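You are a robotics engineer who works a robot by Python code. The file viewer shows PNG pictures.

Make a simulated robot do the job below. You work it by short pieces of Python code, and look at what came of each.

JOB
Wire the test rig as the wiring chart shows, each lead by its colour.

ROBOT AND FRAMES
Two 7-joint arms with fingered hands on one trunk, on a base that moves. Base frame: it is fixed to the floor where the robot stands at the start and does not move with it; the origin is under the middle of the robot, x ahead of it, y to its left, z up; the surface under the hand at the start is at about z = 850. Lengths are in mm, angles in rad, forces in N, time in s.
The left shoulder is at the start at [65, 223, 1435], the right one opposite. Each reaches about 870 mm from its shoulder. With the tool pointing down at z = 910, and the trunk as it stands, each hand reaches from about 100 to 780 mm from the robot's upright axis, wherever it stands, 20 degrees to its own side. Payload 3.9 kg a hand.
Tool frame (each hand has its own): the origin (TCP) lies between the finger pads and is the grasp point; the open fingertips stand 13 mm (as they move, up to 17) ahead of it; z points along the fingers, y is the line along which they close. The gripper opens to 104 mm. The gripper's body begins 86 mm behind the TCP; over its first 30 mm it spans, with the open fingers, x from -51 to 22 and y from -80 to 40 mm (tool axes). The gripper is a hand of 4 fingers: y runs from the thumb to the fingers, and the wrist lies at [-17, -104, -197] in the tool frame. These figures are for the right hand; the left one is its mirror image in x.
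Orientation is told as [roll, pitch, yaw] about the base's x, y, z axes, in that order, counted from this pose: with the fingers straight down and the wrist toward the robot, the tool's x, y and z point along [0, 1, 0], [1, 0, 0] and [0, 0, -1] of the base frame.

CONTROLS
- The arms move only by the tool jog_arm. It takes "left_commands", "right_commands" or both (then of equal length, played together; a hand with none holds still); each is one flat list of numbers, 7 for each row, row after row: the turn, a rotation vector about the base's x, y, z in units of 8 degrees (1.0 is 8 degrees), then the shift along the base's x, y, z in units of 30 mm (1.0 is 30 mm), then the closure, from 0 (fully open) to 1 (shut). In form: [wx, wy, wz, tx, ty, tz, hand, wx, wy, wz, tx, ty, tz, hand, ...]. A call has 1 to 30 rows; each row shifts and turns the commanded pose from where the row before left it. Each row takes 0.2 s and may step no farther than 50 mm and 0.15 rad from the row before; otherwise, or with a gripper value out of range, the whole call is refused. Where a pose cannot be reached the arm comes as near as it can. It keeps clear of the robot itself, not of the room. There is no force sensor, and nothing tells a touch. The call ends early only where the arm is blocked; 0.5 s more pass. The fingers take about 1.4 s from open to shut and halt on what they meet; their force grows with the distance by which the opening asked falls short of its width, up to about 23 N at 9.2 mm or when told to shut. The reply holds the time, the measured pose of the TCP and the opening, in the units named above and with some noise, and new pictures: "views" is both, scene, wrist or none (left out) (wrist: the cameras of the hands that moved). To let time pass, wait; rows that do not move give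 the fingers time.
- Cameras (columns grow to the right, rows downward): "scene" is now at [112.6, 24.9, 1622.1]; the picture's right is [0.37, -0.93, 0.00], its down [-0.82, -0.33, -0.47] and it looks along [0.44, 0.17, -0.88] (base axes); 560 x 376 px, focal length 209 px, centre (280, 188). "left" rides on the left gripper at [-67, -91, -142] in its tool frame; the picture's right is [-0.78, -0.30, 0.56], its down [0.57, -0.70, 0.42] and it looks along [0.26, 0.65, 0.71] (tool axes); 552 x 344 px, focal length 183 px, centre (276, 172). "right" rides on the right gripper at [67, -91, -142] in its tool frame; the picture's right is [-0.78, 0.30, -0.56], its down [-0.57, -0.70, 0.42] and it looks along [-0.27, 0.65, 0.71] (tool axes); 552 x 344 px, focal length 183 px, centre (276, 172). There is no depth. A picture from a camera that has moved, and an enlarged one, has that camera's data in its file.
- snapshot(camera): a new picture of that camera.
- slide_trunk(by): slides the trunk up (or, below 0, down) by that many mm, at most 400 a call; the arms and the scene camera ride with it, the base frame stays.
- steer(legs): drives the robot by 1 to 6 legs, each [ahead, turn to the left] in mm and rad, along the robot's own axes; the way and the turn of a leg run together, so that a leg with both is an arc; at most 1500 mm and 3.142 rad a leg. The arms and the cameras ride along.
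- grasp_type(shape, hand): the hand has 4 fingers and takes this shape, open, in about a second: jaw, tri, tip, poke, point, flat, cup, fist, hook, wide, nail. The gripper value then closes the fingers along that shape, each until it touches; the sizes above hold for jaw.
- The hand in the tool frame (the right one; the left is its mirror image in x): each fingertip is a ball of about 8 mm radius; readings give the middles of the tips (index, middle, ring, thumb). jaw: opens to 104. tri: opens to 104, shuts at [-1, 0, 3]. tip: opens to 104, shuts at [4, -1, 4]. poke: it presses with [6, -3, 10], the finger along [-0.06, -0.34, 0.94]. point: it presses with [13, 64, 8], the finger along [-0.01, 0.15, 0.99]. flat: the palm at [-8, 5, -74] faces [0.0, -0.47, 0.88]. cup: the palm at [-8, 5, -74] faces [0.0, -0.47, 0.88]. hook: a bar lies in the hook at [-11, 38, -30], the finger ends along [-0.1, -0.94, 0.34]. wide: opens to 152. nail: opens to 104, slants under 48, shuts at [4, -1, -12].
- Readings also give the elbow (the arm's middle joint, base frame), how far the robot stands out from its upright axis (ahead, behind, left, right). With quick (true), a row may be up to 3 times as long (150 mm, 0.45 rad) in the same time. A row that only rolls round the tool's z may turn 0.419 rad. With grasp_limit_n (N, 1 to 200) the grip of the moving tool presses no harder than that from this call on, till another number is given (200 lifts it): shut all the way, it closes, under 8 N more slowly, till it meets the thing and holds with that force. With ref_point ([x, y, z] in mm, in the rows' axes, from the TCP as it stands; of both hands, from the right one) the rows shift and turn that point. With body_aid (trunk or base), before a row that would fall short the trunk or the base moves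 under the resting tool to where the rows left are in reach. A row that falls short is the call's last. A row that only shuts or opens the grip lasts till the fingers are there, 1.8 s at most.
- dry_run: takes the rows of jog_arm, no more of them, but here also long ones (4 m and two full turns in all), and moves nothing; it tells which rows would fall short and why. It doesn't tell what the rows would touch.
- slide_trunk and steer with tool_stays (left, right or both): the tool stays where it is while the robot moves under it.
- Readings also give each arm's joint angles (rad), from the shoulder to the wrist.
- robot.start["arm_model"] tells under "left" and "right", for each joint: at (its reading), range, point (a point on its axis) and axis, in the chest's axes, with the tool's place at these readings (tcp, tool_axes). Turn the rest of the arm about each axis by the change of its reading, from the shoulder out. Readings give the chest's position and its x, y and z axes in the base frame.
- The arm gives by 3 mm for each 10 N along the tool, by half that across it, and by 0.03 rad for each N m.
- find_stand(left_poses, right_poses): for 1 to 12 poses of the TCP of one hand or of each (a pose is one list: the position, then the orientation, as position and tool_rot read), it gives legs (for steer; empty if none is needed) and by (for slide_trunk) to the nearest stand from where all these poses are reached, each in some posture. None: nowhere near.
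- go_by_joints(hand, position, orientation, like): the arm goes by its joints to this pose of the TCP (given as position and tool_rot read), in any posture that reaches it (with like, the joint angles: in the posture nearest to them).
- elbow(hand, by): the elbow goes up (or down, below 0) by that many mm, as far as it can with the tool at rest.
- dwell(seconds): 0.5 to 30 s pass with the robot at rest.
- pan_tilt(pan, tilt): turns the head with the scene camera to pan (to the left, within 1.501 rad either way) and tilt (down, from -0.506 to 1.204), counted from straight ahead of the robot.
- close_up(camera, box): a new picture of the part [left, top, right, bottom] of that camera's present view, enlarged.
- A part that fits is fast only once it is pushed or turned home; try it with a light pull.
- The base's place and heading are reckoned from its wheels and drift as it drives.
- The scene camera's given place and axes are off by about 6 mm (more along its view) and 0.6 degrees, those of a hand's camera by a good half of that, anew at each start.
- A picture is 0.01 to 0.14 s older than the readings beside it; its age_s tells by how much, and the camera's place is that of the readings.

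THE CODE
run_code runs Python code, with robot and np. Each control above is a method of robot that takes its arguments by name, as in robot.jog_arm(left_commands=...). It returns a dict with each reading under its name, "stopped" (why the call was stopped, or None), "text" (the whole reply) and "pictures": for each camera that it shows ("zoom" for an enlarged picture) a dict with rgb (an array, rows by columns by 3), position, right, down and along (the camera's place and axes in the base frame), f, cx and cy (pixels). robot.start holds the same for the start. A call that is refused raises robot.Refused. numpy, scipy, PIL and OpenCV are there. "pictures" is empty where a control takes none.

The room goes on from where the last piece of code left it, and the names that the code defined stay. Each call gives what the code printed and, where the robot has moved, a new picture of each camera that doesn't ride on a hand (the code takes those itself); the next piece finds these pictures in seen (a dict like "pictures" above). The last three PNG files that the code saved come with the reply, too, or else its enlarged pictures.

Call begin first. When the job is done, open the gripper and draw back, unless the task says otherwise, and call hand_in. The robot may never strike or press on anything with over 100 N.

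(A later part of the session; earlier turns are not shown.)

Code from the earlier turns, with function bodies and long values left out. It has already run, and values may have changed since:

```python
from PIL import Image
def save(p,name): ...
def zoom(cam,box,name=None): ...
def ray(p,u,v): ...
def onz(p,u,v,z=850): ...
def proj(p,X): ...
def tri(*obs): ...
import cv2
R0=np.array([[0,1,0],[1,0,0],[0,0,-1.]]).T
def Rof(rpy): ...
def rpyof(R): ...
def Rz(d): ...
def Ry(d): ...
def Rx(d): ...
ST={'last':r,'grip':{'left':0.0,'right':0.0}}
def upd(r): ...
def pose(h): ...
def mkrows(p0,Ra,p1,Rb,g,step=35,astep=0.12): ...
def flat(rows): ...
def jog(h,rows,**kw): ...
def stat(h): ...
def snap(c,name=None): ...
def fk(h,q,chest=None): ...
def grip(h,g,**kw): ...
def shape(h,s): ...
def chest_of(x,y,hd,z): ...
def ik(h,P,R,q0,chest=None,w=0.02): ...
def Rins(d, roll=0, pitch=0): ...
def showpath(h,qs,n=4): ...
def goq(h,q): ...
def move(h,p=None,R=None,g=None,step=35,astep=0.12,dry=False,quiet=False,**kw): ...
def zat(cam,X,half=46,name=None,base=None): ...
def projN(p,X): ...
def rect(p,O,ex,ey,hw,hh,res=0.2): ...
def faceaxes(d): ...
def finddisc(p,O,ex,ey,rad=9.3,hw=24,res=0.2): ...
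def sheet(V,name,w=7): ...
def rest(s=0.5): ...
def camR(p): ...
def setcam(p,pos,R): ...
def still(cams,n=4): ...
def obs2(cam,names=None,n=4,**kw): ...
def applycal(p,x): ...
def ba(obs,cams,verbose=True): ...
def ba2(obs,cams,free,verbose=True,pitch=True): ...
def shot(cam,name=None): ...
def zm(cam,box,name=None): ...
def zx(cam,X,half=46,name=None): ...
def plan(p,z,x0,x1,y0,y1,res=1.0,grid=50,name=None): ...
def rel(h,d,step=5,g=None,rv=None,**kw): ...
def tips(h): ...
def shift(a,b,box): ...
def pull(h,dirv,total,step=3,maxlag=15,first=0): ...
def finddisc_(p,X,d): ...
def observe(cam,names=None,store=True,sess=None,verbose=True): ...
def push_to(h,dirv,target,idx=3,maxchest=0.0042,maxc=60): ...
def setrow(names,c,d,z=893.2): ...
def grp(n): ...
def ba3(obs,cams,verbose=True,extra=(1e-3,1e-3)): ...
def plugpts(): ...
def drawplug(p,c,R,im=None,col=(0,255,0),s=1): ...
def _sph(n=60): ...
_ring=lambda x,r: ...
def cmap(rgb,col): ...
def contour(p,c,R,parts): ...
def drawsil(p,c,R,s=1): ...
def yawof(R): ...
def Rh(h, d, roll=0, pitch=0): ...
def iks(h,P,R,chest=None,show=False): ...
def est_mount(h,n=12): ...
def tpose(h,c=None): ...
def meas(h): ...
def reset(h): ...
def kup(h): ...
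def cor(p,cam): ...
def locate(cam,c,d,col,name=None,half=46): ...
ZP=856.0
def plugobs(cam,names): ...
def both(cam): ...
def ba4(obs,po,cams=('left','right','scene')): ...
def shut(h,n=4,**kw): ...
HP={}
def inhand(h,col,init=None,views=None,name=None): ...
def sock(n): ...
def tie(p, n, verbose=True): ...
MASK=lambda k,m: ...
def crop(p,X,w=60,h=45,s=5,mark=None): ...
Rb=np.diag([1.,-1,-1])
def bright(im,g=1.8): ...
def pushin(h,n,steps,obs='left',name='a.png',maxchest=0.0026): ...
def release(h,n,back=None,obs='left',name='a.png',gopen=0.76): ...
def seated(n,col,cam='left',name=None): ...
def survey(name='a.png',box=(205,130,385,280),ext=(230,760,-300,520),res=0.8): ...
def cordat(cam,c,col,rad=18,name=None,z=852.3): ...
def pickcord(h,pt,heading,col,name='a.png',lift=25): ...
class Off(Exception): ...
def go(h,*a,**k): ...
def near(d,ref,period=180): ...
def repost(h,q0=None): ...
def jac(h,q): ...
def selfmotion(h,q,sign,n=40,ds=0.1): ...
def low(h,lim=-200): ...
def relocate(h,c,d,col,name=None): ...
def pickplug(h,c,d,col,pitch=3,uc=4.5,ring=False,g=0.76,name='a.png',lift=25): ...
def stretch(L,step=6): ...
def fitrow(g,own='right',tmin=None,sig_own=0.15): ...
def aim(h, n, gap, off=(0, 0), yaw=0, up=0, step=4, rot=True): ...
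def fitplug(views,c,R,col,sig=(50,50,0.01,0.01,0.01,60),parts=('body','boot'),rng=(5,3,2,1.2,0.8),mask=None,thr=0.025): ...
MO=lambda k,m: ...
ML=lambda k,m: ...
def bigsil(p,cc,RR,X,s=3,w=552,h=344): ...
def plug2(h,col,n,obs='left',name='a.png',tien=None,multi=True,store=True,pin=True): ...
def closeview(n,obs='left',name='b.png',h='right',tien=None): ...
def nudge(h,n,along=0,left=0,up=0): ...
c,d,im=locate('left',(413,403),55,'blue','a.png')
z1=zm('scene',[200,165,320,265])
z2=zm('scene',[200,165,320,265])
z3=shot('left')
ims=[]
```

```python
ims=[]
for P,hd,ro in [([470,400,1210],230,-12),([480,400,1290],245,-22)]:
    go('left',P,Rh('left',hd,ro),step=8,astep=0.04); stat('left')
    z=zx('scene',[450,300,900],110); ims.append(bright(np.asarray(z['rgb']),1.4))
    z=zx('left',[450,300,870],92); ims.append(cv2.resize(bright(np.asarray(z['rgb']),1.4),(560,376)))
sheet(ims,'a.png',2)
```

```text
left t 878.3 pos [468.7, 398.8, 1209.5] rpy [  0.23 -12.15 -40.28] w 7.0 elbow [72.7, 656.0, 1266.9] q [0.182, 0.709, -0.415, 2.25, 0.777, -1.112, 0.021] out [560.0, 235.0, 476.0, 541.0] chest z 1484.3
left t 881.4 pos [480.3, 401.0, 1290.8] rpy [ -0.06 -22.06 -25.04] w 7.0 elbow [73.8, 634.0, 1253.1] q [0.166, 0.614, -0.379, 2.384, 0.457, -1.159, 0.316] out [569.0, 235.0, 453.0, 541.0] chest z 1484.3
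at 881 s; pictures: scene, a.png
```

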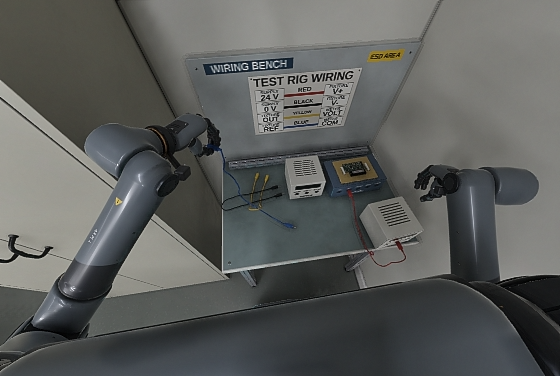

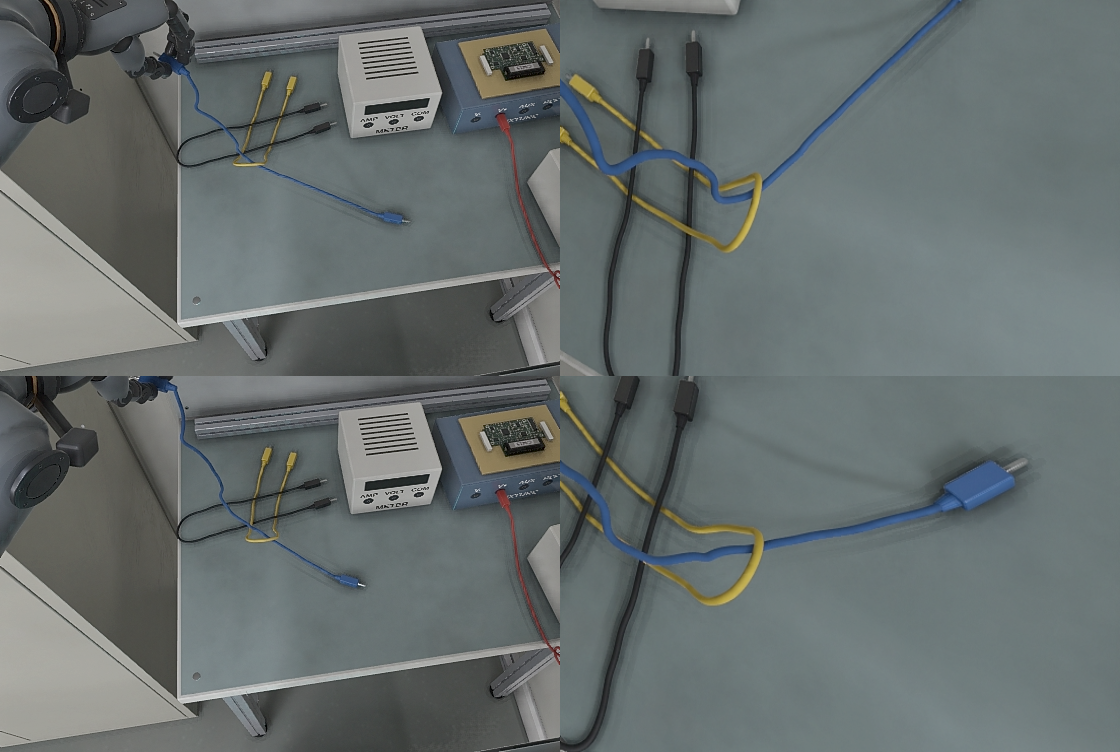

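```python
ims=[]
for P,hd,ro in [([490,400,1345],248,-26),([500,400,1390],250,-30)]:
    go('left',P,Rh('left',hd,ro),step=6,astep=0.04); stat('left')
    z=zx('scene',[470,320,900],70); ims.append(bright(np.asarray(z['rgb']),1.4))
    z=zx('left',[470,320,870],60); ims.append(cv2.resize(bright(np.asarray(z['rgb']),1.4),(560,376)))
sheet(ims,'a.png',2)
```

```text
left t 884.4 pos [491.2, 398.8, 1342.9] rpy [  0.   -25.84 -22.17] w 7.0 elbow [99.9, 625.5, 1253.8] q [0.25, 0.578, -0.347, 2.414, 0.421, -1.232, 0.377] out [576.0, 235.0, 443.0, 541.0] chest z 1487.1
left t 887.1 pos [501.3, 399.8, 1389.2] rpy [  0.17 -30.02 -20.17] w 6.9 elbow [123.4, 627.0, 1263.4] q [0.335, 0.562, -0.319, 2.421, 0.396, -1.272, 0.426] out [584.0, 235.0, 436.0, 541.0] chest z 1487.1
at 887 s; pictures: scene, a.png
```

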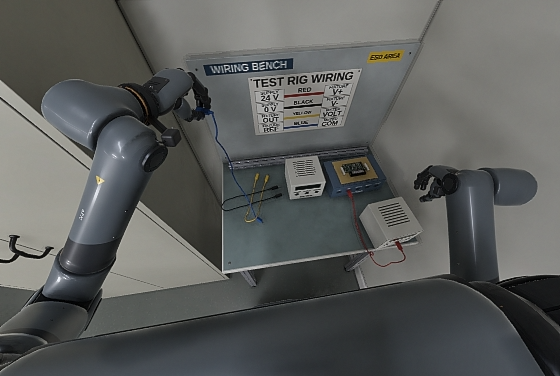

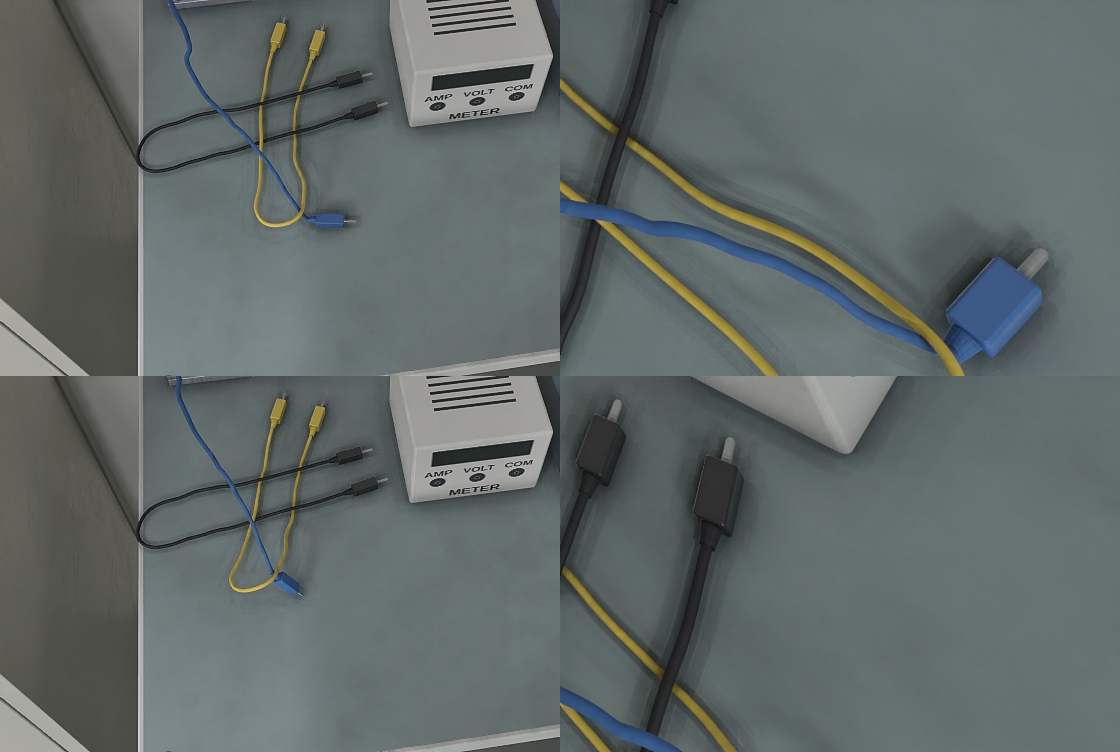

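```python
ims=[]
for P,hd,ro in [([500,410,1415],250,-32),([500,420,1440],250,-34)]:
    go('left',P,Rh('left',hd,ro),step=5,astep=0.04); stat('left')
    z=zx('scene',[470,350,890],40); ims.append(bright(np.asarray(z['rgb']),1.4))
    z=zx('right',[470,350,890],50); ims.append(cv2.resize(bright(np.asarray(z['rgb']),1.4),(560,376)))
sheet(ims,'a.png',2)
```

```text
left t 889.9 pos [499.5, 411.3, 1416.2] rpy [  0.34 -31.97 -20.11] w 6.9 elbow [132.3, 627.4, 1267.6] q [0.361, 0.578, -0.257, 2.44, 0.454, -1.292, 0.417] out [582.0, 235.0, 440.0, 541.0] chest z 1487.1
left t 892.0 pos [501.0, 421.8, 1439.3] rpy [  0.06 -33.86 -20.11] w 6.9 elbow [139.7, 631.8, 1272.3] q [0.387, 0.586, -0.195, 2.447, 0.506, -1.3, 0.407] out [583.0, 235.0, 441.0, 541.0] chest z 1487.1
at 892 s; pictures: scene, a.png
```

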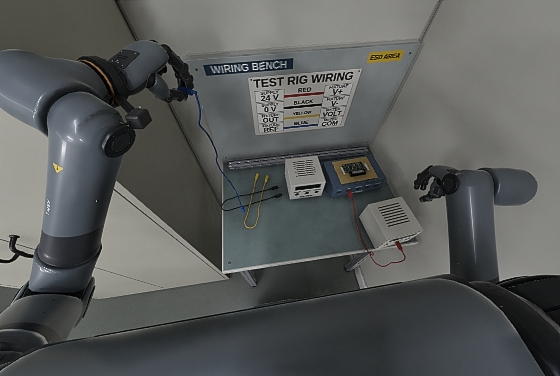

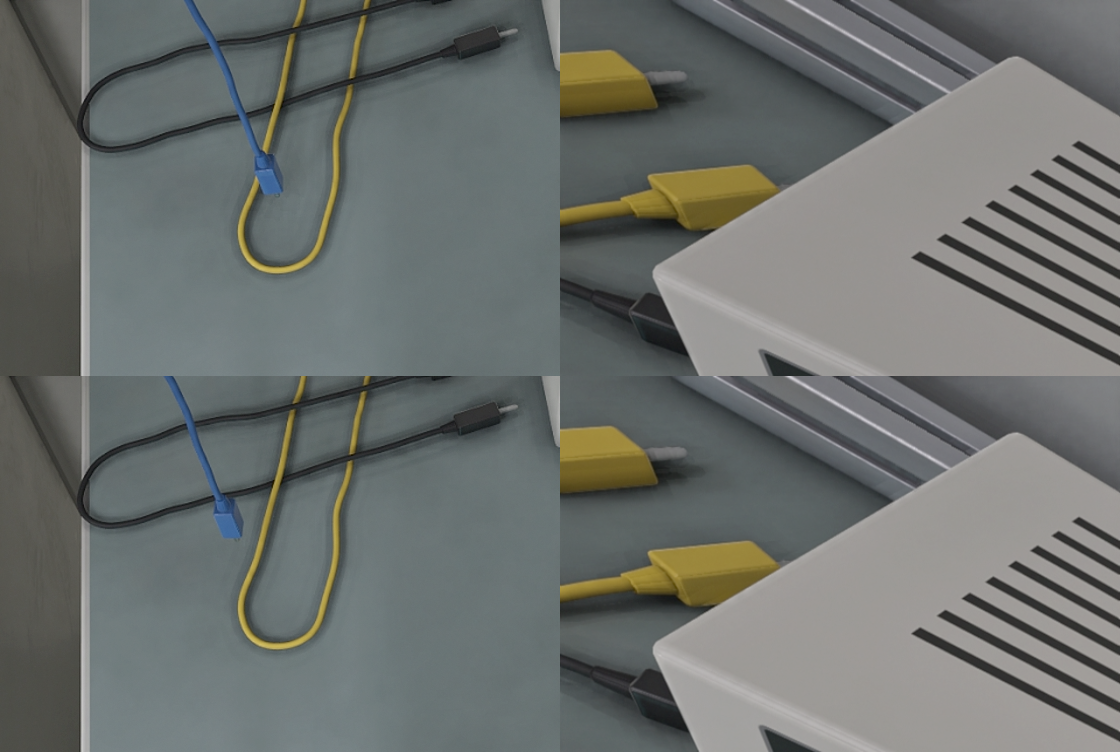

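```python
path=[([500,250,1440],255,-34),([500,90,1440],265,-34),([495,90,1400],265,-32),([430,85,1340],265,-28),([360,90,1270],260,-22),([330,140,1205],245,-16),([330,200,1140],230,-10),([360,245,1070],215,-5),([410,255,980],205,0),([455,255,900],200,0),([460,255,863],200,0)]
for P,hd,ro in path: iks('left',P,Rh('left',hd,ro),show=True)
```

```text
left [ 500  250 1440] (array([ 0.54, -0.03, -0.63,  2.21, -0.23, -1.5 ,  0.44]), 'mg 0.30', 'elbow', array([ 187.,  448., 1250.]))
left [ 500   90 1440] (array([ 1.03, -0.09, -0.98,  1.75, -0.27, -1.68,  1.08]), 'mg 0.31', 'elbow', array([ 271.,  404., 1345.]))
left [ 495   90 1400] (array([ 0.99, -0.05, -1.05,  1.76, -0.26, -1.67,  1.15]), 'mg 0.34', 'elbow', array([ 266.,  418., 1333.]))
left [ 430   85 1340] (array([ 0.82, -0.07, -1.2 ,  1.85, -0.36, -1.76,  1.2 ]), 'mg 0.25', 'elbow', array([ 233.,  418., 1293.]))
left [ 360   90 1270] (array([ 0.67,  0.01, -1.38,  1.99, -0.37, -1.76,  1.25]), 'mg 0.24', 'elbow', array([ 201.,  446., 1260.]))
left [ 330  140 1205] (array([ 0.11,  0.14, -1.26,  2.16, -0.48, -1.37,  0.72]), 'mg 0.35', 'elbow', array([  53.,  487., 1199.]))
left [ 330  200 1140] (array([-0.15,  0.21, -1.  ,  2.24, -0.14, -1.17,  0.16]), 'mg 0.28', 'elbow', array([ -21.,  504., 1200.]))
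left [ 360  245 1070] (array([-0.09,  0.25, -0.77,  2.09,  0.32, -1.15, -0.28]), 'mg 0.42', 'elbow', array([   3.,  522., 1201.]))
left [410 255 980] (array([ 0.07,  0.1 , -0.64,  1.66,  0.49, -1.12, -0.65]), 'mg 0.50', 'elbow', array([  57.,  487., 1200.]))
left [455 255 900] (array([ 0.39,  0.18, -0.84,  1.2 ,  0.86, -0.81, -0.76]), 'mg 0.58', 'elbow', array([ 145.,  508., 1228.]))
left [460 255 863] (array([ 0.39,  0.01, -0.65,  0.95,  0.82, -0.8 , -1.  ]), 'mg 0.41', 'elbow', array([ 149.,  461., 1227.]))
at 892 s; pictures: none, as the robot has not moved
```

```python
ims=[]
for i,(P,hd,ro) in enumerate([([490,250,1440],255,-34),([485,90,1440],265,-34),([485,90,1405],265,-32),([450,87,1368],265,-30),([420,85,1335],265,-28)]):
    go('left',P,Rh('left',hd,ro),step=10 if i<2 else 6,astep=0.04); stat('left')
    if i==1: robot.dwell(seconds=2)
    if i>0: z=zx('scene',[470,100,880],60); ims.append(bright(np.asarray(z['rgb']),1.4))
sheet(ims,'a.png',2)
```

```text
left t 898.8 pos [489.8, 247.9, 1439.0] rpy [ -0.34 -34.03 -14.78] w 6.7 elbow [224.4, 541.1, 1289.5] q [0.703, 0.318, -0.757, 2.29, -0.052, -1.525, 0.787] out [553.0, 235.0, 345.0, 541.0] chest z 1487.7
left t 903.0 pos [484.5, 89.2, 1441.6] rpy [  0.4  -34.03  -5.39] w 6.7 elbow [296.9, 434.4, 1387.3] q [1.194, 0.051, -1.093, 1.836, -0.079, -1.761, 1.269] out [527.0, 235.0, 293.0, 541.0] chest z 1488.2
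left t 907.3 pos [484.7, 92.5, 1404.4] rpy [ -0.06 -32.2   -4.7 ] w 6.7 elbow [294.5, 440.1, 1372.5] q [1.134, 0.068, -1.148, 1.834, -0.096, -1.737, 1.318] out [529.0, 235.0, 292.0, 541.0] chest z 1488.5
left t 910.0 pos [449.7, 86.5, 1367.0] rpy [ -0.17 -29.62  -4.58] w 6.7 elbow [283.8, 441.5, 1356.5] q [1.079, 0.052, -1.23, 1.881, -0.119, -1.792, 1.374] out [497.0, 235.0, 292.0, 541.0] chest z 1486.6
left t 912.5 pos [421.4, 85.1, 1334.8] rpy [  0.29 -28.3   -5.39] w 6.7 elbow [274.8, 440.0, 1337.1] q [1.018, 0.042, -1.312, 1.918, -0.161, -1.826, 1.408] out [468.0, 235.0, 291.0, 541.0] chest z 1486.6
at 913 s; pictures: scene, a.png
```

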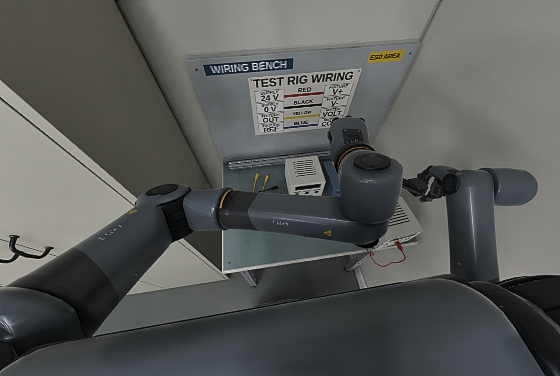

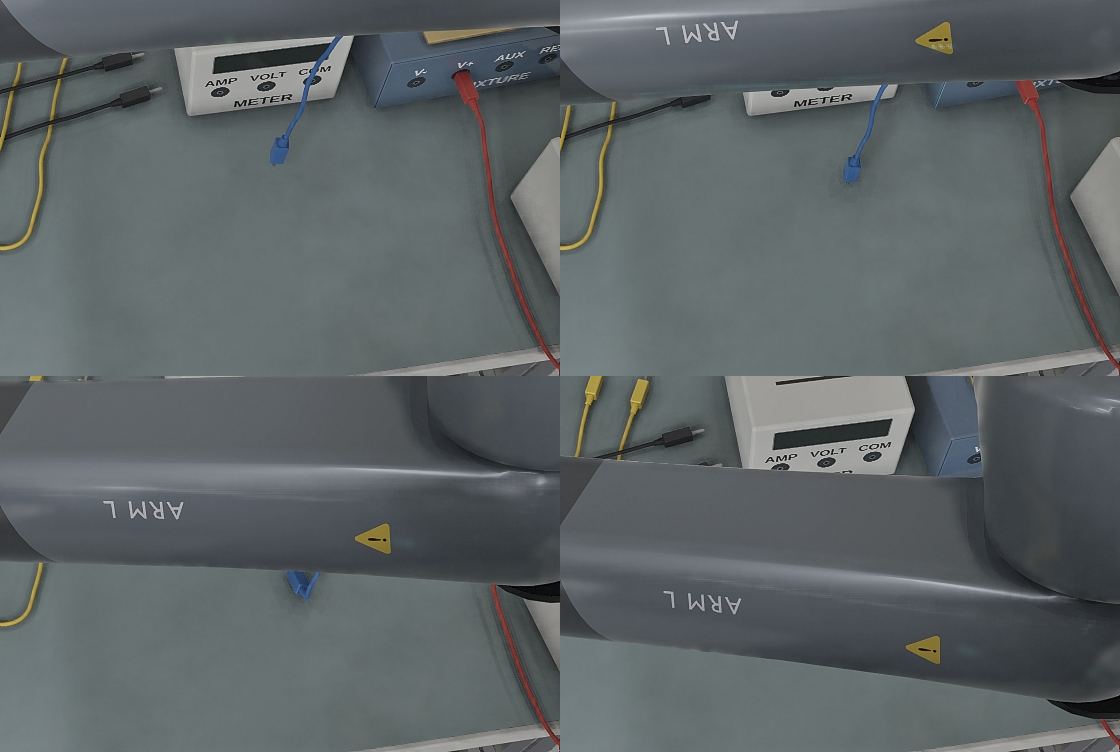

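```python
ims=[]
for i,(P,hd,ro) in enumerate([([365,90,1275],260,-22),([335,140,1210],245,-16),([335,200,1145],230,-10)]):
    go('left',P,Rh('left',hd,ro),step=8,astep=0.04); stat('left')
    z=zx('left',[420,100,860],120); ims.append(bright(np.asarray(z['rgb']),1.4))
z=zx('scene',[420,100,860],70); ims.append(cv2.resize(bright(np.asarray(z['rgb']),1.4),(552,344)))
sheet(ims,'a.png',2)
```

```text
left t 917.1 pos [366.8, 90.6, 1273.3] rpy [ -0.06 -21.94 -10.2 ] w 6.7 elbow [253.0, 461.2, 1305.7] q [0.894, 0.094, -1.436, 2.028, -0.164, -1.805, 1.443] out [435.0, 235.0, 287.0, 541.0] chest z 1486.6
left t 920.4 pos [334.8, 139.9, 1210.2] rpy [ -0.06 -16.1  -24.87] w 6.7 elbow [226.9, 560.2, 1299.9] q [0.792, 0.419, -1.529, 2.25, -0.133, -1.508, 1.363] out [435.0, 235.0, 354.0, 541.0] chest z 1486.3
left t 923.7 pos [333.8, 199.3, 1144.6] rpy [  0.11  -9.85 -40.22] w 6.7 elbow [202.3, 644.0, 1339.1] q [0.787, 0.756, -1.583, 2.292, -0.016, -1.051, 1.204] out [435.0, 235.0, 444.0, 541.0] chest z 1487.2
at 924 s; pictures: scene, a.png
```

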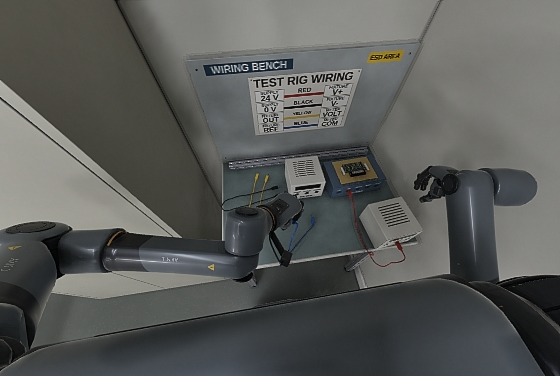

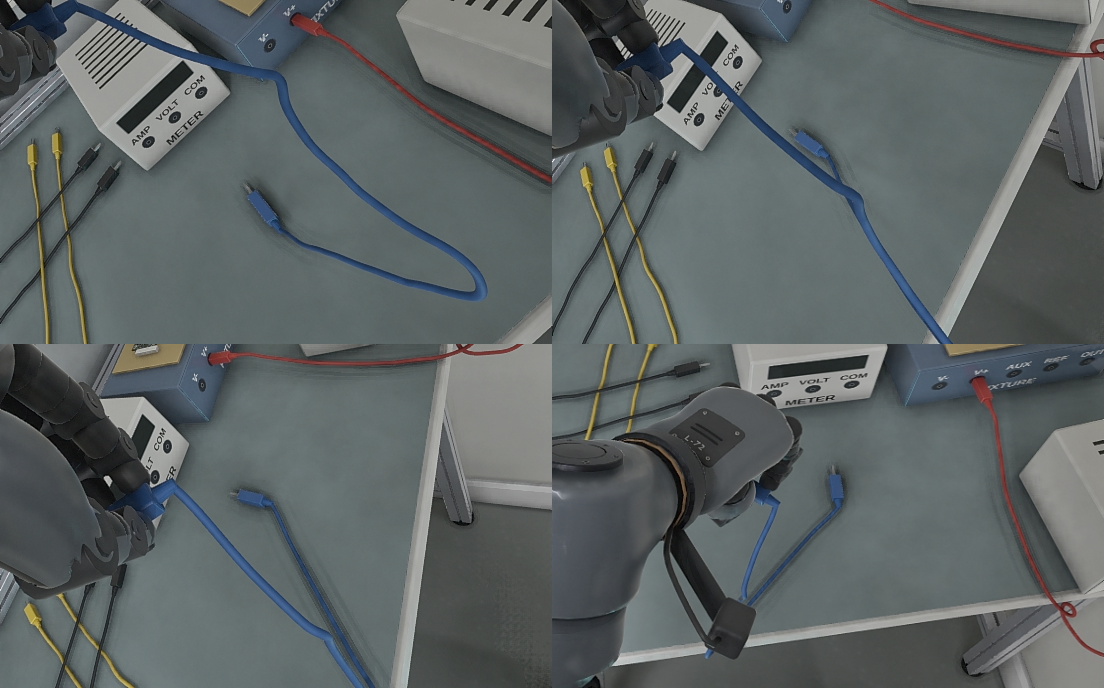

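```python
go('left',[400,240,1080],Rh('left',215,-5),step=8,astep=0.04); low('left')
go('left',[460,255,980],Rh('left',205),step=8,astep=0.04); stat('left')
z1=zx('scene',[420,180,860],70)
r=upd(robot.slide_trunk(by=float(1404-ST['last']['chest position'][2]),tool_stays='left')); print(r['stopped']); rest(); reset('left'); reset('right')
go('left',[480,255,890],Rh('left',205),step=8,astep=0.04); stat('left'); stat('right')
z2=zx('scene',[420,180,860],70)
sheet([bright(np.asarray(z['rgb']),1.4) for z in (z1,z2)],'a.png',2)
```

```text
left t 929.4 pos [400.8, 240.0, 1080.5] rpy [  0.06  -5.33 -55.  ] w 6.3 elbow [96.9, 602.0, 1238.8] q [0.269, 0.518, -0.955, 2.03, 0.473, -0.977, 0.065] out [482.0, 235.0, 413.0, 541.0] chest z 1486.7
left t 933.3 pos [460.3, 254.1, 979.7] rpy [  0.     0.11 -65.03] w 6.1 elbow [169.3, 570.4, 1258.9] q [0.499, 0.424, -1.035, 1.539, 0.824, -0.813, -0.3] out [546.0, 235.0, 380.0, 541.0] chest z 1486.7
None
left t 939.1 pos [482.8, 254.0, 890.3] rpy [  0.     0.11 -65.03] w 6.1 elbow [178.7, 557.9, 1177.3] q [0.548, 0.384, -1.03, 1.435, 0.883, -0.792, -0.358] out [566.0, 235.0, 368.0, 541.0] chest z 1403.4
right t 939.1 pos [401.2, -198.6, 1069.9] rpy [ 0.11 -0.23 -9.91] w 22.9 elbow [-15.0, -86.1, 1147.6] q [-0.387, 0.335, 0.45, 2.255, 0.482, -1.344, 0.058] out [566.0, 235.0, 368.0, 541.0] chest z 1403.4
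at 939 s; pictures: scene, a.png
```

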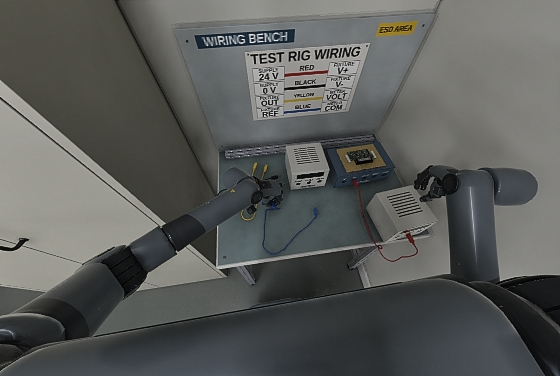

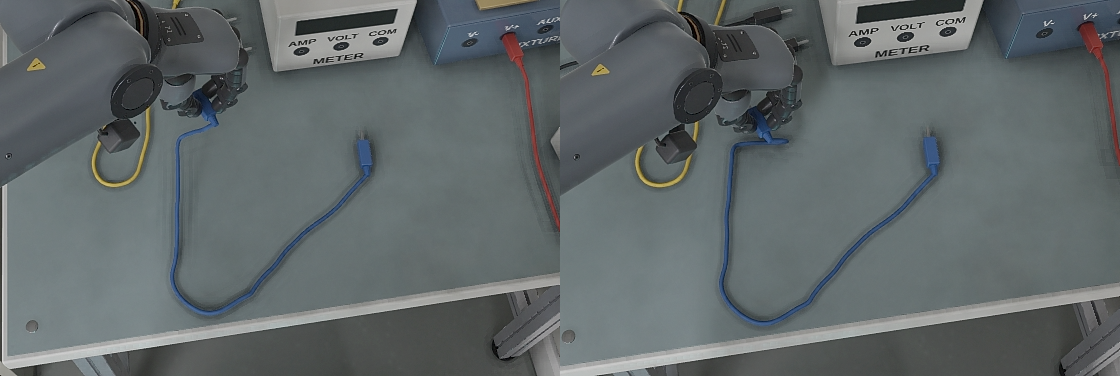

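```python
go('left',[505,215,895],Rh('left',208),step=6,astep=0.04); stat('left')
z1=zx('left',[490,215,875],100); z2=zx('scene',[460,220,860],45)
Image.fromarray(np.hstack([bright(np.asarray(z1['rgb']),1.4),cv2.resize(bright(np.asarray(z2['rgb']),1.4),(512,344))])).save('a.png')
```

```text
left t 941.8 pos [505.0, 214.6, 894.3] rpy [  0.17   0.17 -62.57] w 6.1 elbow [201.2, 523.4, 1180.0] q [0.618, 0.25, -1.037, 1.286, 0.834, -0.78, -0.288] out [586.0, 235.0, 326.0, 541.0] chest z 1403.4
at 942 s; pictures: scene, a.png
```

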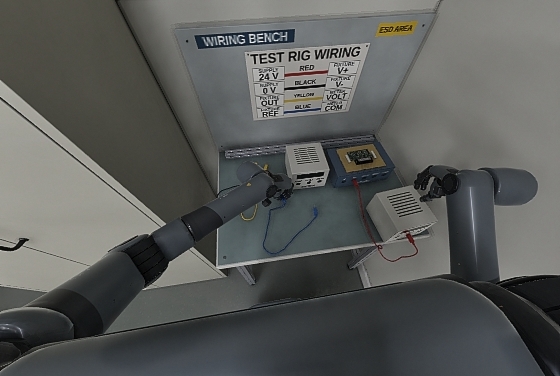

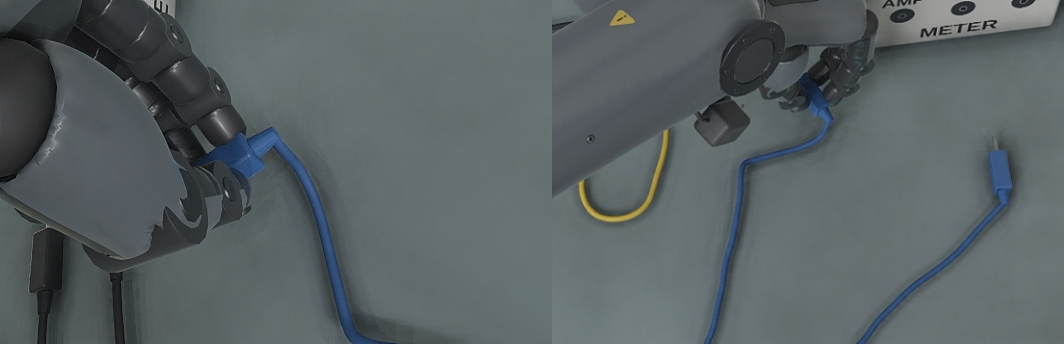

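```python
def lay(h,xy,R,col,name='a.png',z=863.6,g=0.76,up=60):
    go(h,[xy[0],xy[1],875],R,step=6,astep=0.05,wait=False)
    go(h,[xy[0],xy[1],z],step=3,update=False); z1=zx(h,[xy[0],xy[1],ZP],60)
    grip(h,g); rest(); z2=zx(h,[xy[0],xy[1],ZP],60)
    go(h,[xy[0],xy[1],878],step=4,wait=False,update=False); go(h,[xy[0],xy[1],863+up],step=12); z3=zx(h,[xy[0],xy[1],ZP],60)
    sheet([bright(np.asarray(z['rgb']),1.4) for z in (z1,z2,z3)],name,2)
lay('left',(497,215),Rh('left',205),'blue','b.png')
go('left',[450,330,1000],Rh('left',225),step=25,wait=False)
go('left',[400,440,1050],Rz(-25)@R0,step=30); low('left')
zs=survey()
```

```text
grip 0.76 w 26.6 [[-8.6, 20.8, 4.1], [11.1, 21.6, 4.0], [30.7, -7.7, -54.1], [-0.2, -21.4, 3.3]]
left t 954.5 pos [401.3, 438.9, 1050.1] rpy [ -0.17   0.   -25.04] w 25.9 elbow [-1.0, 617.0, 1153.3] q [-0.089, 0.564, -0.431, 2.3, 0.408, -1.274, 0.141] out [512.0, 235.0, 442.0, 541.0] chest z 1403.9
at 954 s; pictures: scene, b.png, a.png
```

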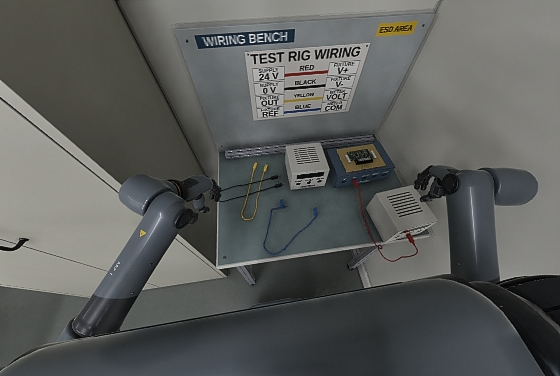

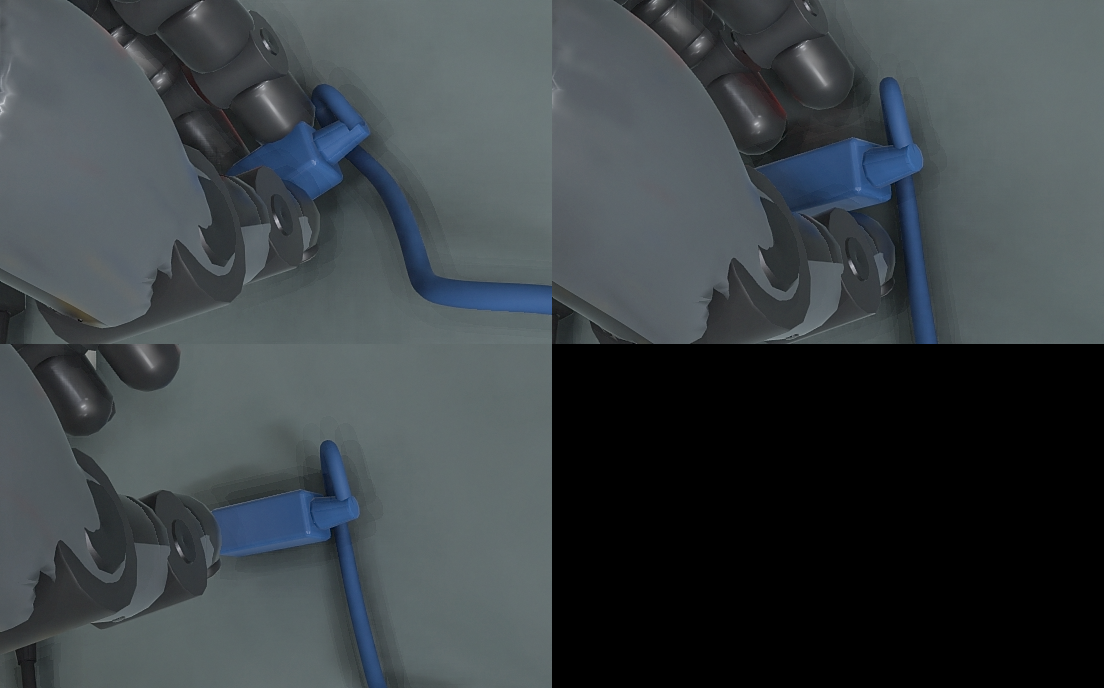

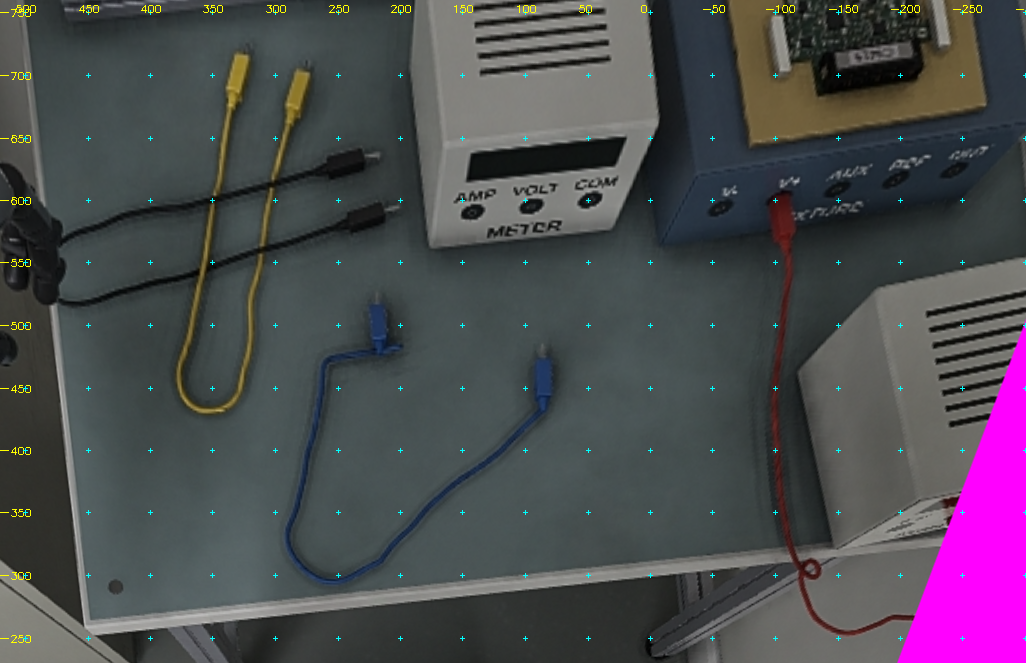

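```python
iks('right',[457,86,863],Rh('right',0,0,3),show=True)
for n in ('REF','OUT','V-','COM','VOLT','0V'):
    X,ax,dS=sock(n); print(n,X.round(1),end=' '); iks('right',X-ax*20+[0,0,7],Rh('right',dS,0,3),show=True)
go('right',[430,-20,1050],Rz(-45)@R0,step=25,wait=False)
go('right',[457,86,925],Rh('right',0,0,3),step=20); low('right'); stat('right')
c,d,im=locate('right',(461,86),0,'blue','a.png')
```

```text
right [457  86 863] (array([ 0.13,  0.06, -0.53,  1.31, -0.42, -1.74,  2.24]), 'mg 0.26', 'elbow', array([ 128.,   34., 1120.]))
REF [ 591.1 -174.9  892. ] right [ 571. -178.  899.] (array([ 0.28,  0.35, -0.06,  1.1 , -0.29, -1.33,  1.66]), 'mg 0.68', 'elbow', array([ 188.,  -48., 1151.]))
OUT [ 598.2 -219.3  892. ] right [ 579. -223.  899.] (array([ 0.32,  0.42, -0.05,  1.  , -0.22, -1.25,  1.63]), 'mg 0.76', 'elbow', array([ 200.,  -66., 1163.]))
V- [569.5 -41.7 892. ] right [550. -45. 899.] (array([ 0.24,  0.23, -0.28,  1.26, -0.35, -1.54,  1.85]), 'mg 0.47', 'elbow', array([ 170.,  -14., 1135.]))
COM [575.7  57.8 892. ] right [556.  56. 899.] (array([ 0.36,  0.04, -0.32,  1.1 , -0.45, -1.62,  2.  ]), 'mg 0.38', 'elbow', array([ 193.,   50., 1142.]))
VOLT [571.  102.5 892. ] right [551. 100. 899.] (array([ 0.39, -0.02, -0.37,  1.05, -0.46, -1.66,  2.07]), 'mg 0.35', 'elbow', array([ 198.,   70., 1147.]))
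0V [ 344.6 -266.2  892.3] right [ 325. -270.  899.] (array([-0.37,  0.03,  0.39,  1.78, -0.39, -1.11,  1.17]), 'mg 0.43', 'elbow', array([ -18.,    3., 1126.]))
right t 959.3 pos [455.2, 86.0, 927.0] rpy [  3.09   0.06 -89.78] w 22.9 elbow [110.0, 57.6, 1116.9] q [0.077, -0.031, -0.415, 1.491, -0.592, -1.85, 2.049] out [554.0, 235.0, 442.0, 283.0] chest z 1404.1
blue right [455.41  85.96 856.  ] 1.2 (46, 45)
at 959 s; pictures: scene, a.png
```

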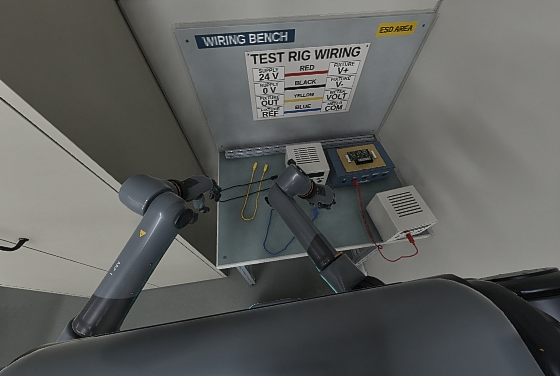

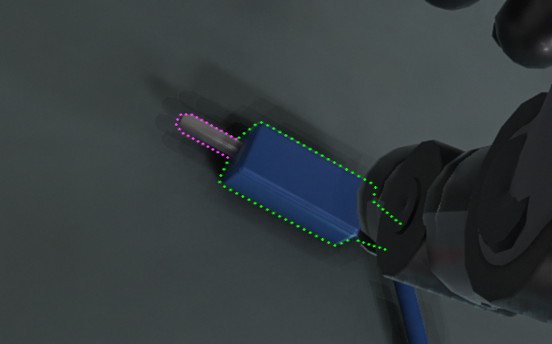

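```python
pickplug('right',c,d,'blue',pitch=3,uc=4.5)
HP['right']=(np.array([4.6,-1.5,7.0]),Rb@Ry(3))
```

```text
grip 0.76 w 22.9 [[9.2, 21.3, 4.0], [-11.9, 21.4, 3.6], [-29.1, -6.8, -53.7], [-0.1, -21.1, 2.6]]
refit [454.44  86.49 856.  ] 0.5 (61, 59)
touch [ 1.02  0.13 -0.11]
  shut 964.9 5.7 [[8.2, 9.2, 4.7], [-10.4, 11.0, 4.3], [-0.2, -12.9, 3.5]]
  shut 965.7 4.7 [[8.2, 9.2, 4.7], [-11.4, 11.0, 2.7], [-0.9, -11.4, 3.3]]
  shut 966.4 4.7 [[8.2, 9.2, 4.7], [-11.4, 11.0, 2.7], [-0.9, -11.4, 3.3]]
[[7.2, 11.0, 5.7], [-11.6, 11.2, 3.8], [0.3, -11.9, 3.9]]
at 968 s; pictures: scene, a.png
```

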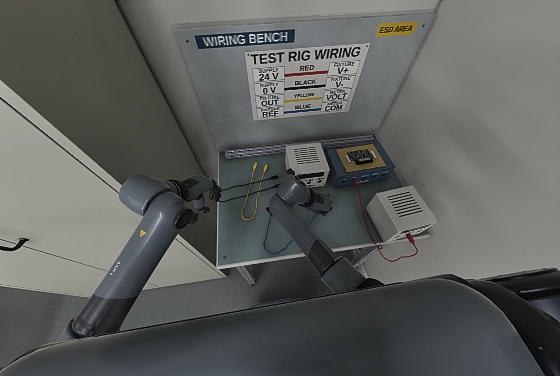

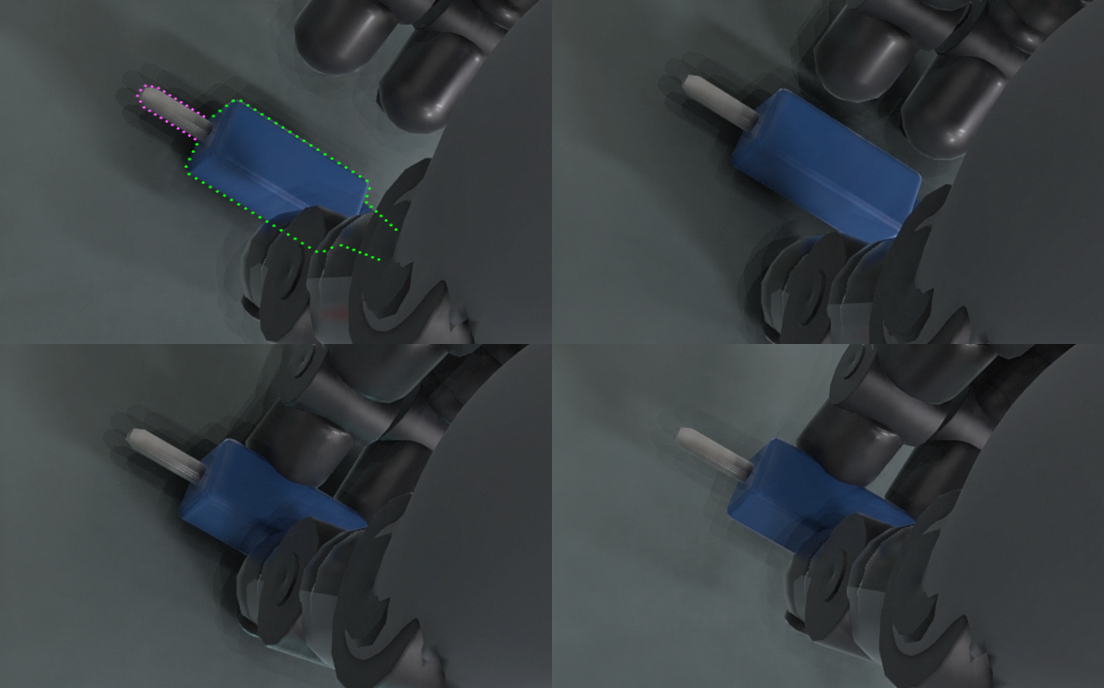

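```python
X,ax,dS=sock('REF')
go('right',[430,20,935],Rh('right',5,0,3),step=10,wait=False)
go('right',[420,-45,935],Rh('right',dS,0,3),step=10); low('right')
grip('left',0.85)
go('left',[480,300,1000],Rz(-45)@R0,step=25,wait=False)
go('left',[515,225,945],Rz(-45)@R0,step=20); low('left')
o1,V1=observe('right',['V-','AUX','REF','OUT']); o2,V2=observe('left',['V-','AUX','REF','OUT'])
sheet(V1+V2,'a.png',4)
```

```text
grip 0.85 w 14.7 [[-7.9, 14.5, 4.3], [10.6, 15.1, 4.1], [30.7, -7.7, -54.1], [-1.0, -14.2, 3.0]]
   right V- [569.67 -42.9  891.01] d [ 0.2  -1.25 -0.99] r 9.10 sc 0.86 rms 0.03 True
   right AUX [ 584.2  -132.63  890.8 ] d [ 0.35 -2.13 -1.2 ] r 9.12 sc 0.85 rms 0.05 True
   right REF [ 591.47 -177.52  890.73] d [ 0.42 -2.6  -1.27] r 9.13 sc 0.81 rms 0.06 True
   right OUT [ 598.76 -222.5   890.61] d [ 0.51 -3.16 -1.39] r 9.09 sc 0.81 rms 0.09 True
   left V- [569.33 -40.79 893.32] d [-0.14  0.87  1.32] r 9.07 sc 0.86 rms 0.11 True
   left AUX [ 583.75 -129.86  893.13] d [-0.1   0.63  1.13] r 9.10 sc 0.83 rms 0.16 True
   left REF [ 590.95 -174.32  893.04] d [-0.1   0.6   1.04] r 9.06 sc 0.81 rms 0.35 False
at 978 s; pictures: scene, a.png
```

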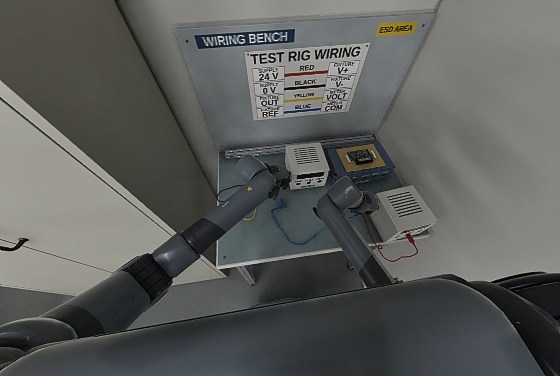

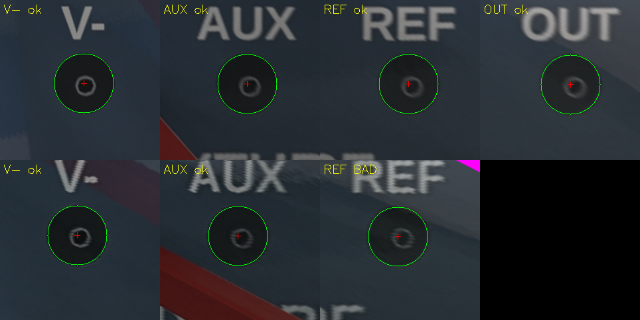

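```python
fitrow('F')
X,ax,dS=sock('REF'); lf=Rz(dS)@np.array([0,1.,0]); Rq=Rh('right',dS,0,3)
go('right',X-ax*52+lf*130+[0,0,50],Rq,step=10,wait=False)
go('right',X-ax*48+[0,0,45],Rq,step=8); low('right')
go('left',[518,112,945],Rz(-45)@R0,step=15); low('left')
z=zx('left',X-ax*40,140); z2=shot('right')
Image.fromarray(bright(np.hstack([z['rgb'],z2['rgb']]),1.4)).save('a.png')
```

```text
row F [ 583.23 -131.07  892.39    9.13] change [-0.63 -0.58  0.39 -0.07] other cam offset [-0.96 -0.36 -0.26] cost 0.9
at 987 s; pictures: scene, a.png
```

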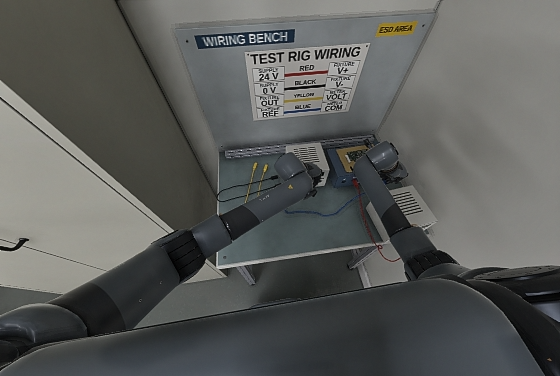

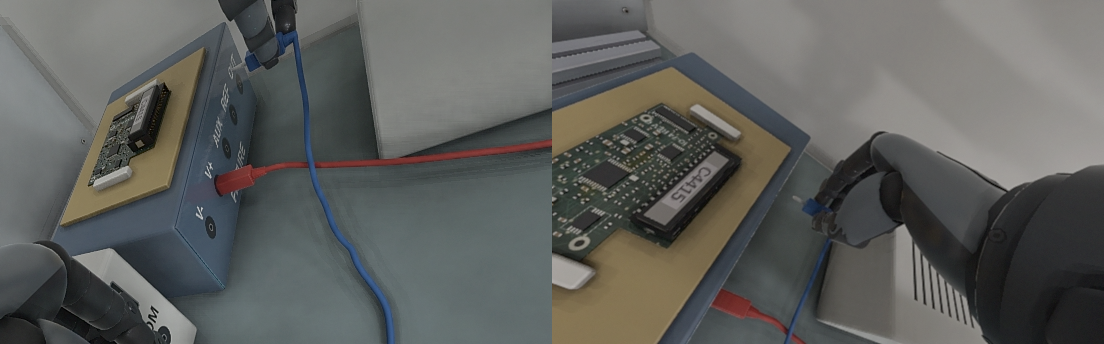

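```python
aim('right','REF',10,up=1)
z=zx('left',X-ax*50+[0,0,30],120); Image.fromarray(bright(np.asarray(z['rgb']),1.4)).save('b.png')
cc,RR,zo,zl=plug2('right','blue','REF')
print(ST['last']['right_fingertips'])
```

```text
hand vs socket rpy [-0.05 -4.    0.  ]
 tie REF shift [-0.25 -0.58  0.68] r 9.03 sc 0.82 rms 0.19
   (91, 82) c [ 3.71 -1.3   7.53] tip-socket [-10.67  -0.46  -0.94] rpy [-5.8   0.59 -0.  ]
   (89, 79) c [3.95 0.14 8.48] tip-socket [-10.43  -0.08  -0.75] rpy [ 7.58 -1.65  3.64]
   (90, 77) c [ 4.   -0.01  8.37] tip-socket [-10.37  -0.11  -0.76] rpy [ 5.1  -1.4   3.28]
[[8.1, 10.7, 5.0], [-11.6, 11.2, 3.8], [-29.9, -4.0, -64.6], [0.3, -11.9, 3.9]]
at 990 s; pictures: scene, b.png, a.png
```

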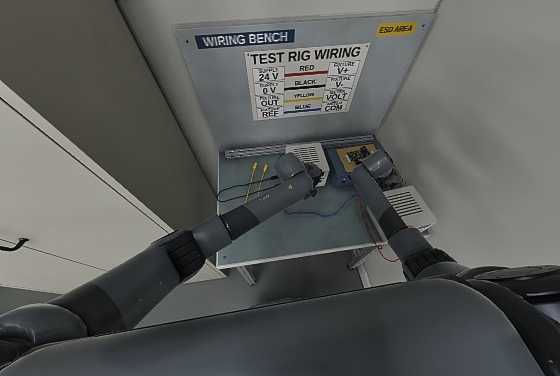

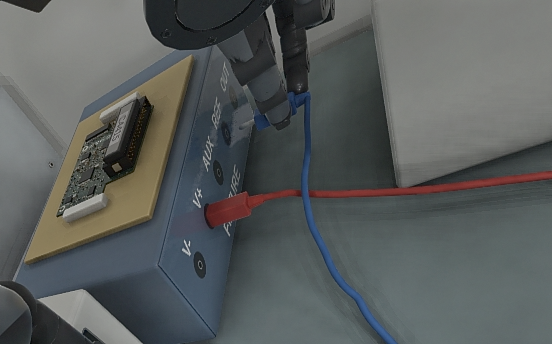

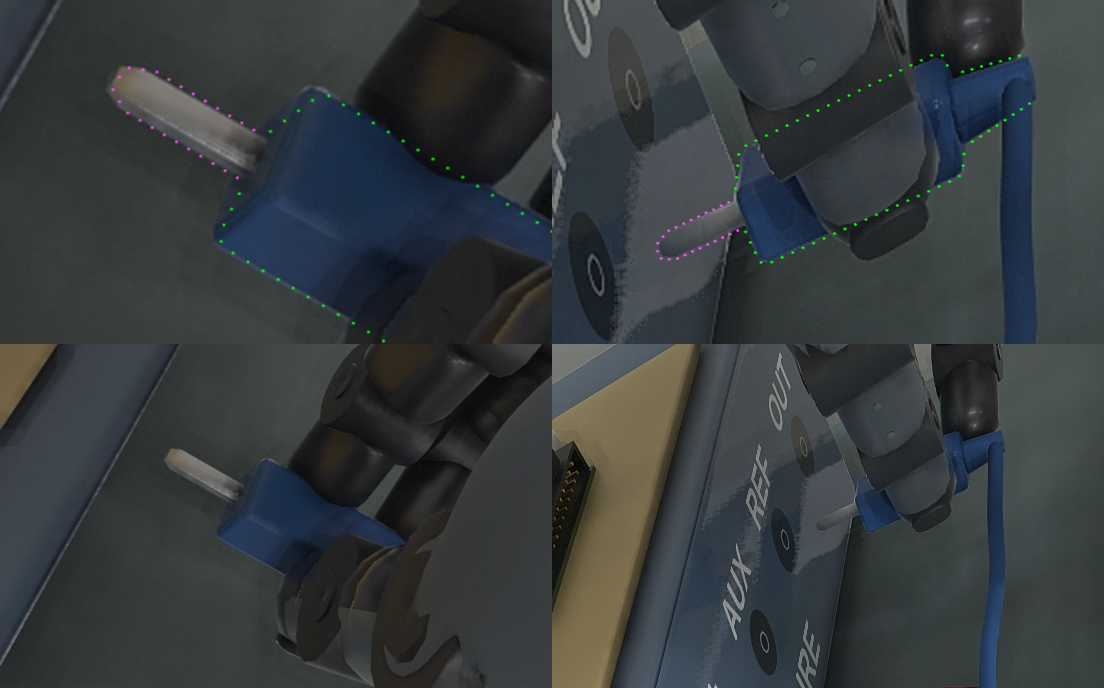

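```python
aim('right','REF',2,yaw=-1,up=1,step=2)
closeview('REF')
```

```text
hand vs socket rpy [-0.07 -5.62 -1.06]
 tie REF shift [-0.33 -0.67  0.75] r 9.07 sc 0.78 rms 0.19
at 992 s; pictures: scene, b.png
```

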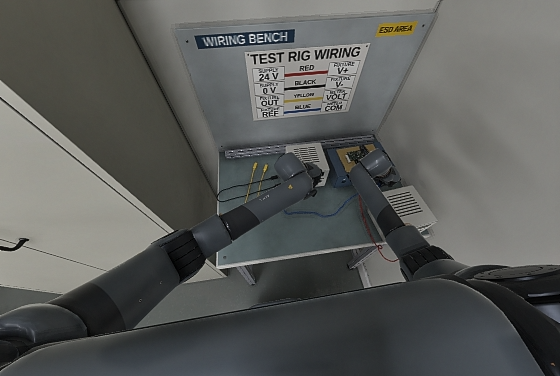

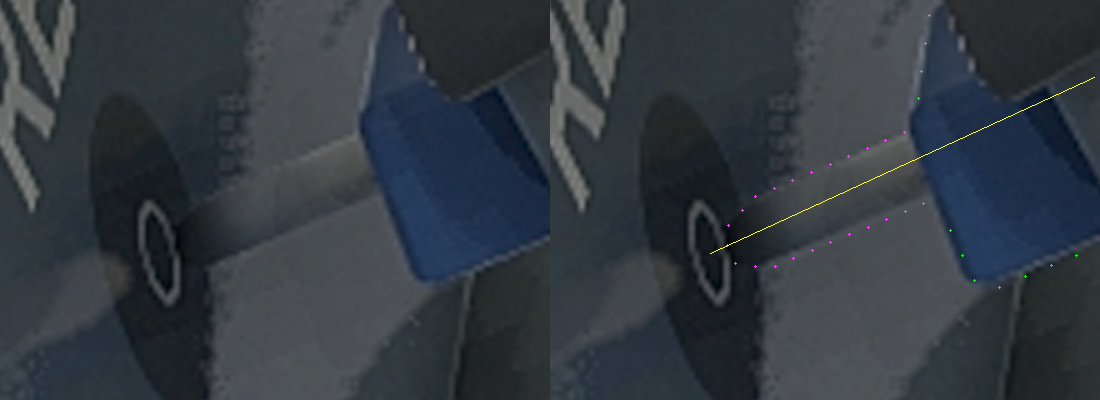

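```python
pushin('right','REF',[2,2,2,2,2,2,2])
```

```text
cmd depth -0.3 lag [-0.53  0.05 -1.41] rot [-0.1   0.1  -0.02] chest -0.0001 [[8.1, 10.7], [-11.6, 11.2], [0.3, -11.9]]
cmd depth 1.7 lag [ 0.06 -0.24 -1.16] rot [-0.06  0.12 -0.04] chest 0.0 [[8.1, 10.7], [-11.6, 11.2], [0.3, -11.9]]
cmd depth 3.7 lag [-0.91 -0.61 -0.81] rot [-0.16  0.14 -0.07] chest 0.0002 [[8.1, 10.7], [-11.6, 11.2], [0.3, -11.9]]
cmd depth 5.7 lag [-1.32  0.08  0.86] rot [-0.07  0.21 -0.11] chest 0.0004 [[8.1, 10.7], [-11.6, 11.2], [0.3, -11.9]]
cmd depth 7.7 lag [-0.98  0.32  0.08] rot [-0.09  0.23 -0.13] chest 0.0003 [[8.1, 10.7], [-11.6, 11.2], [0.3, -11.9]]
cmd depth 9.7 lag [-2.53  0.34 -0.73] rot [-0.12  0.23 -0.22] chest 0.0007 [[8.1, 10.7], [-11.6, 11.2], [0.3, -11.9]]
cmd depth 11.7 lag [-3.31 -0.25 -0.84] rot [-0.16  0.24 -0.2 ] chest 0.0012 [[8.4, 9.6], [-11.6, 11.2], [0.3, -11.9]]
at 1001 s; pictures: scene, a.png
```

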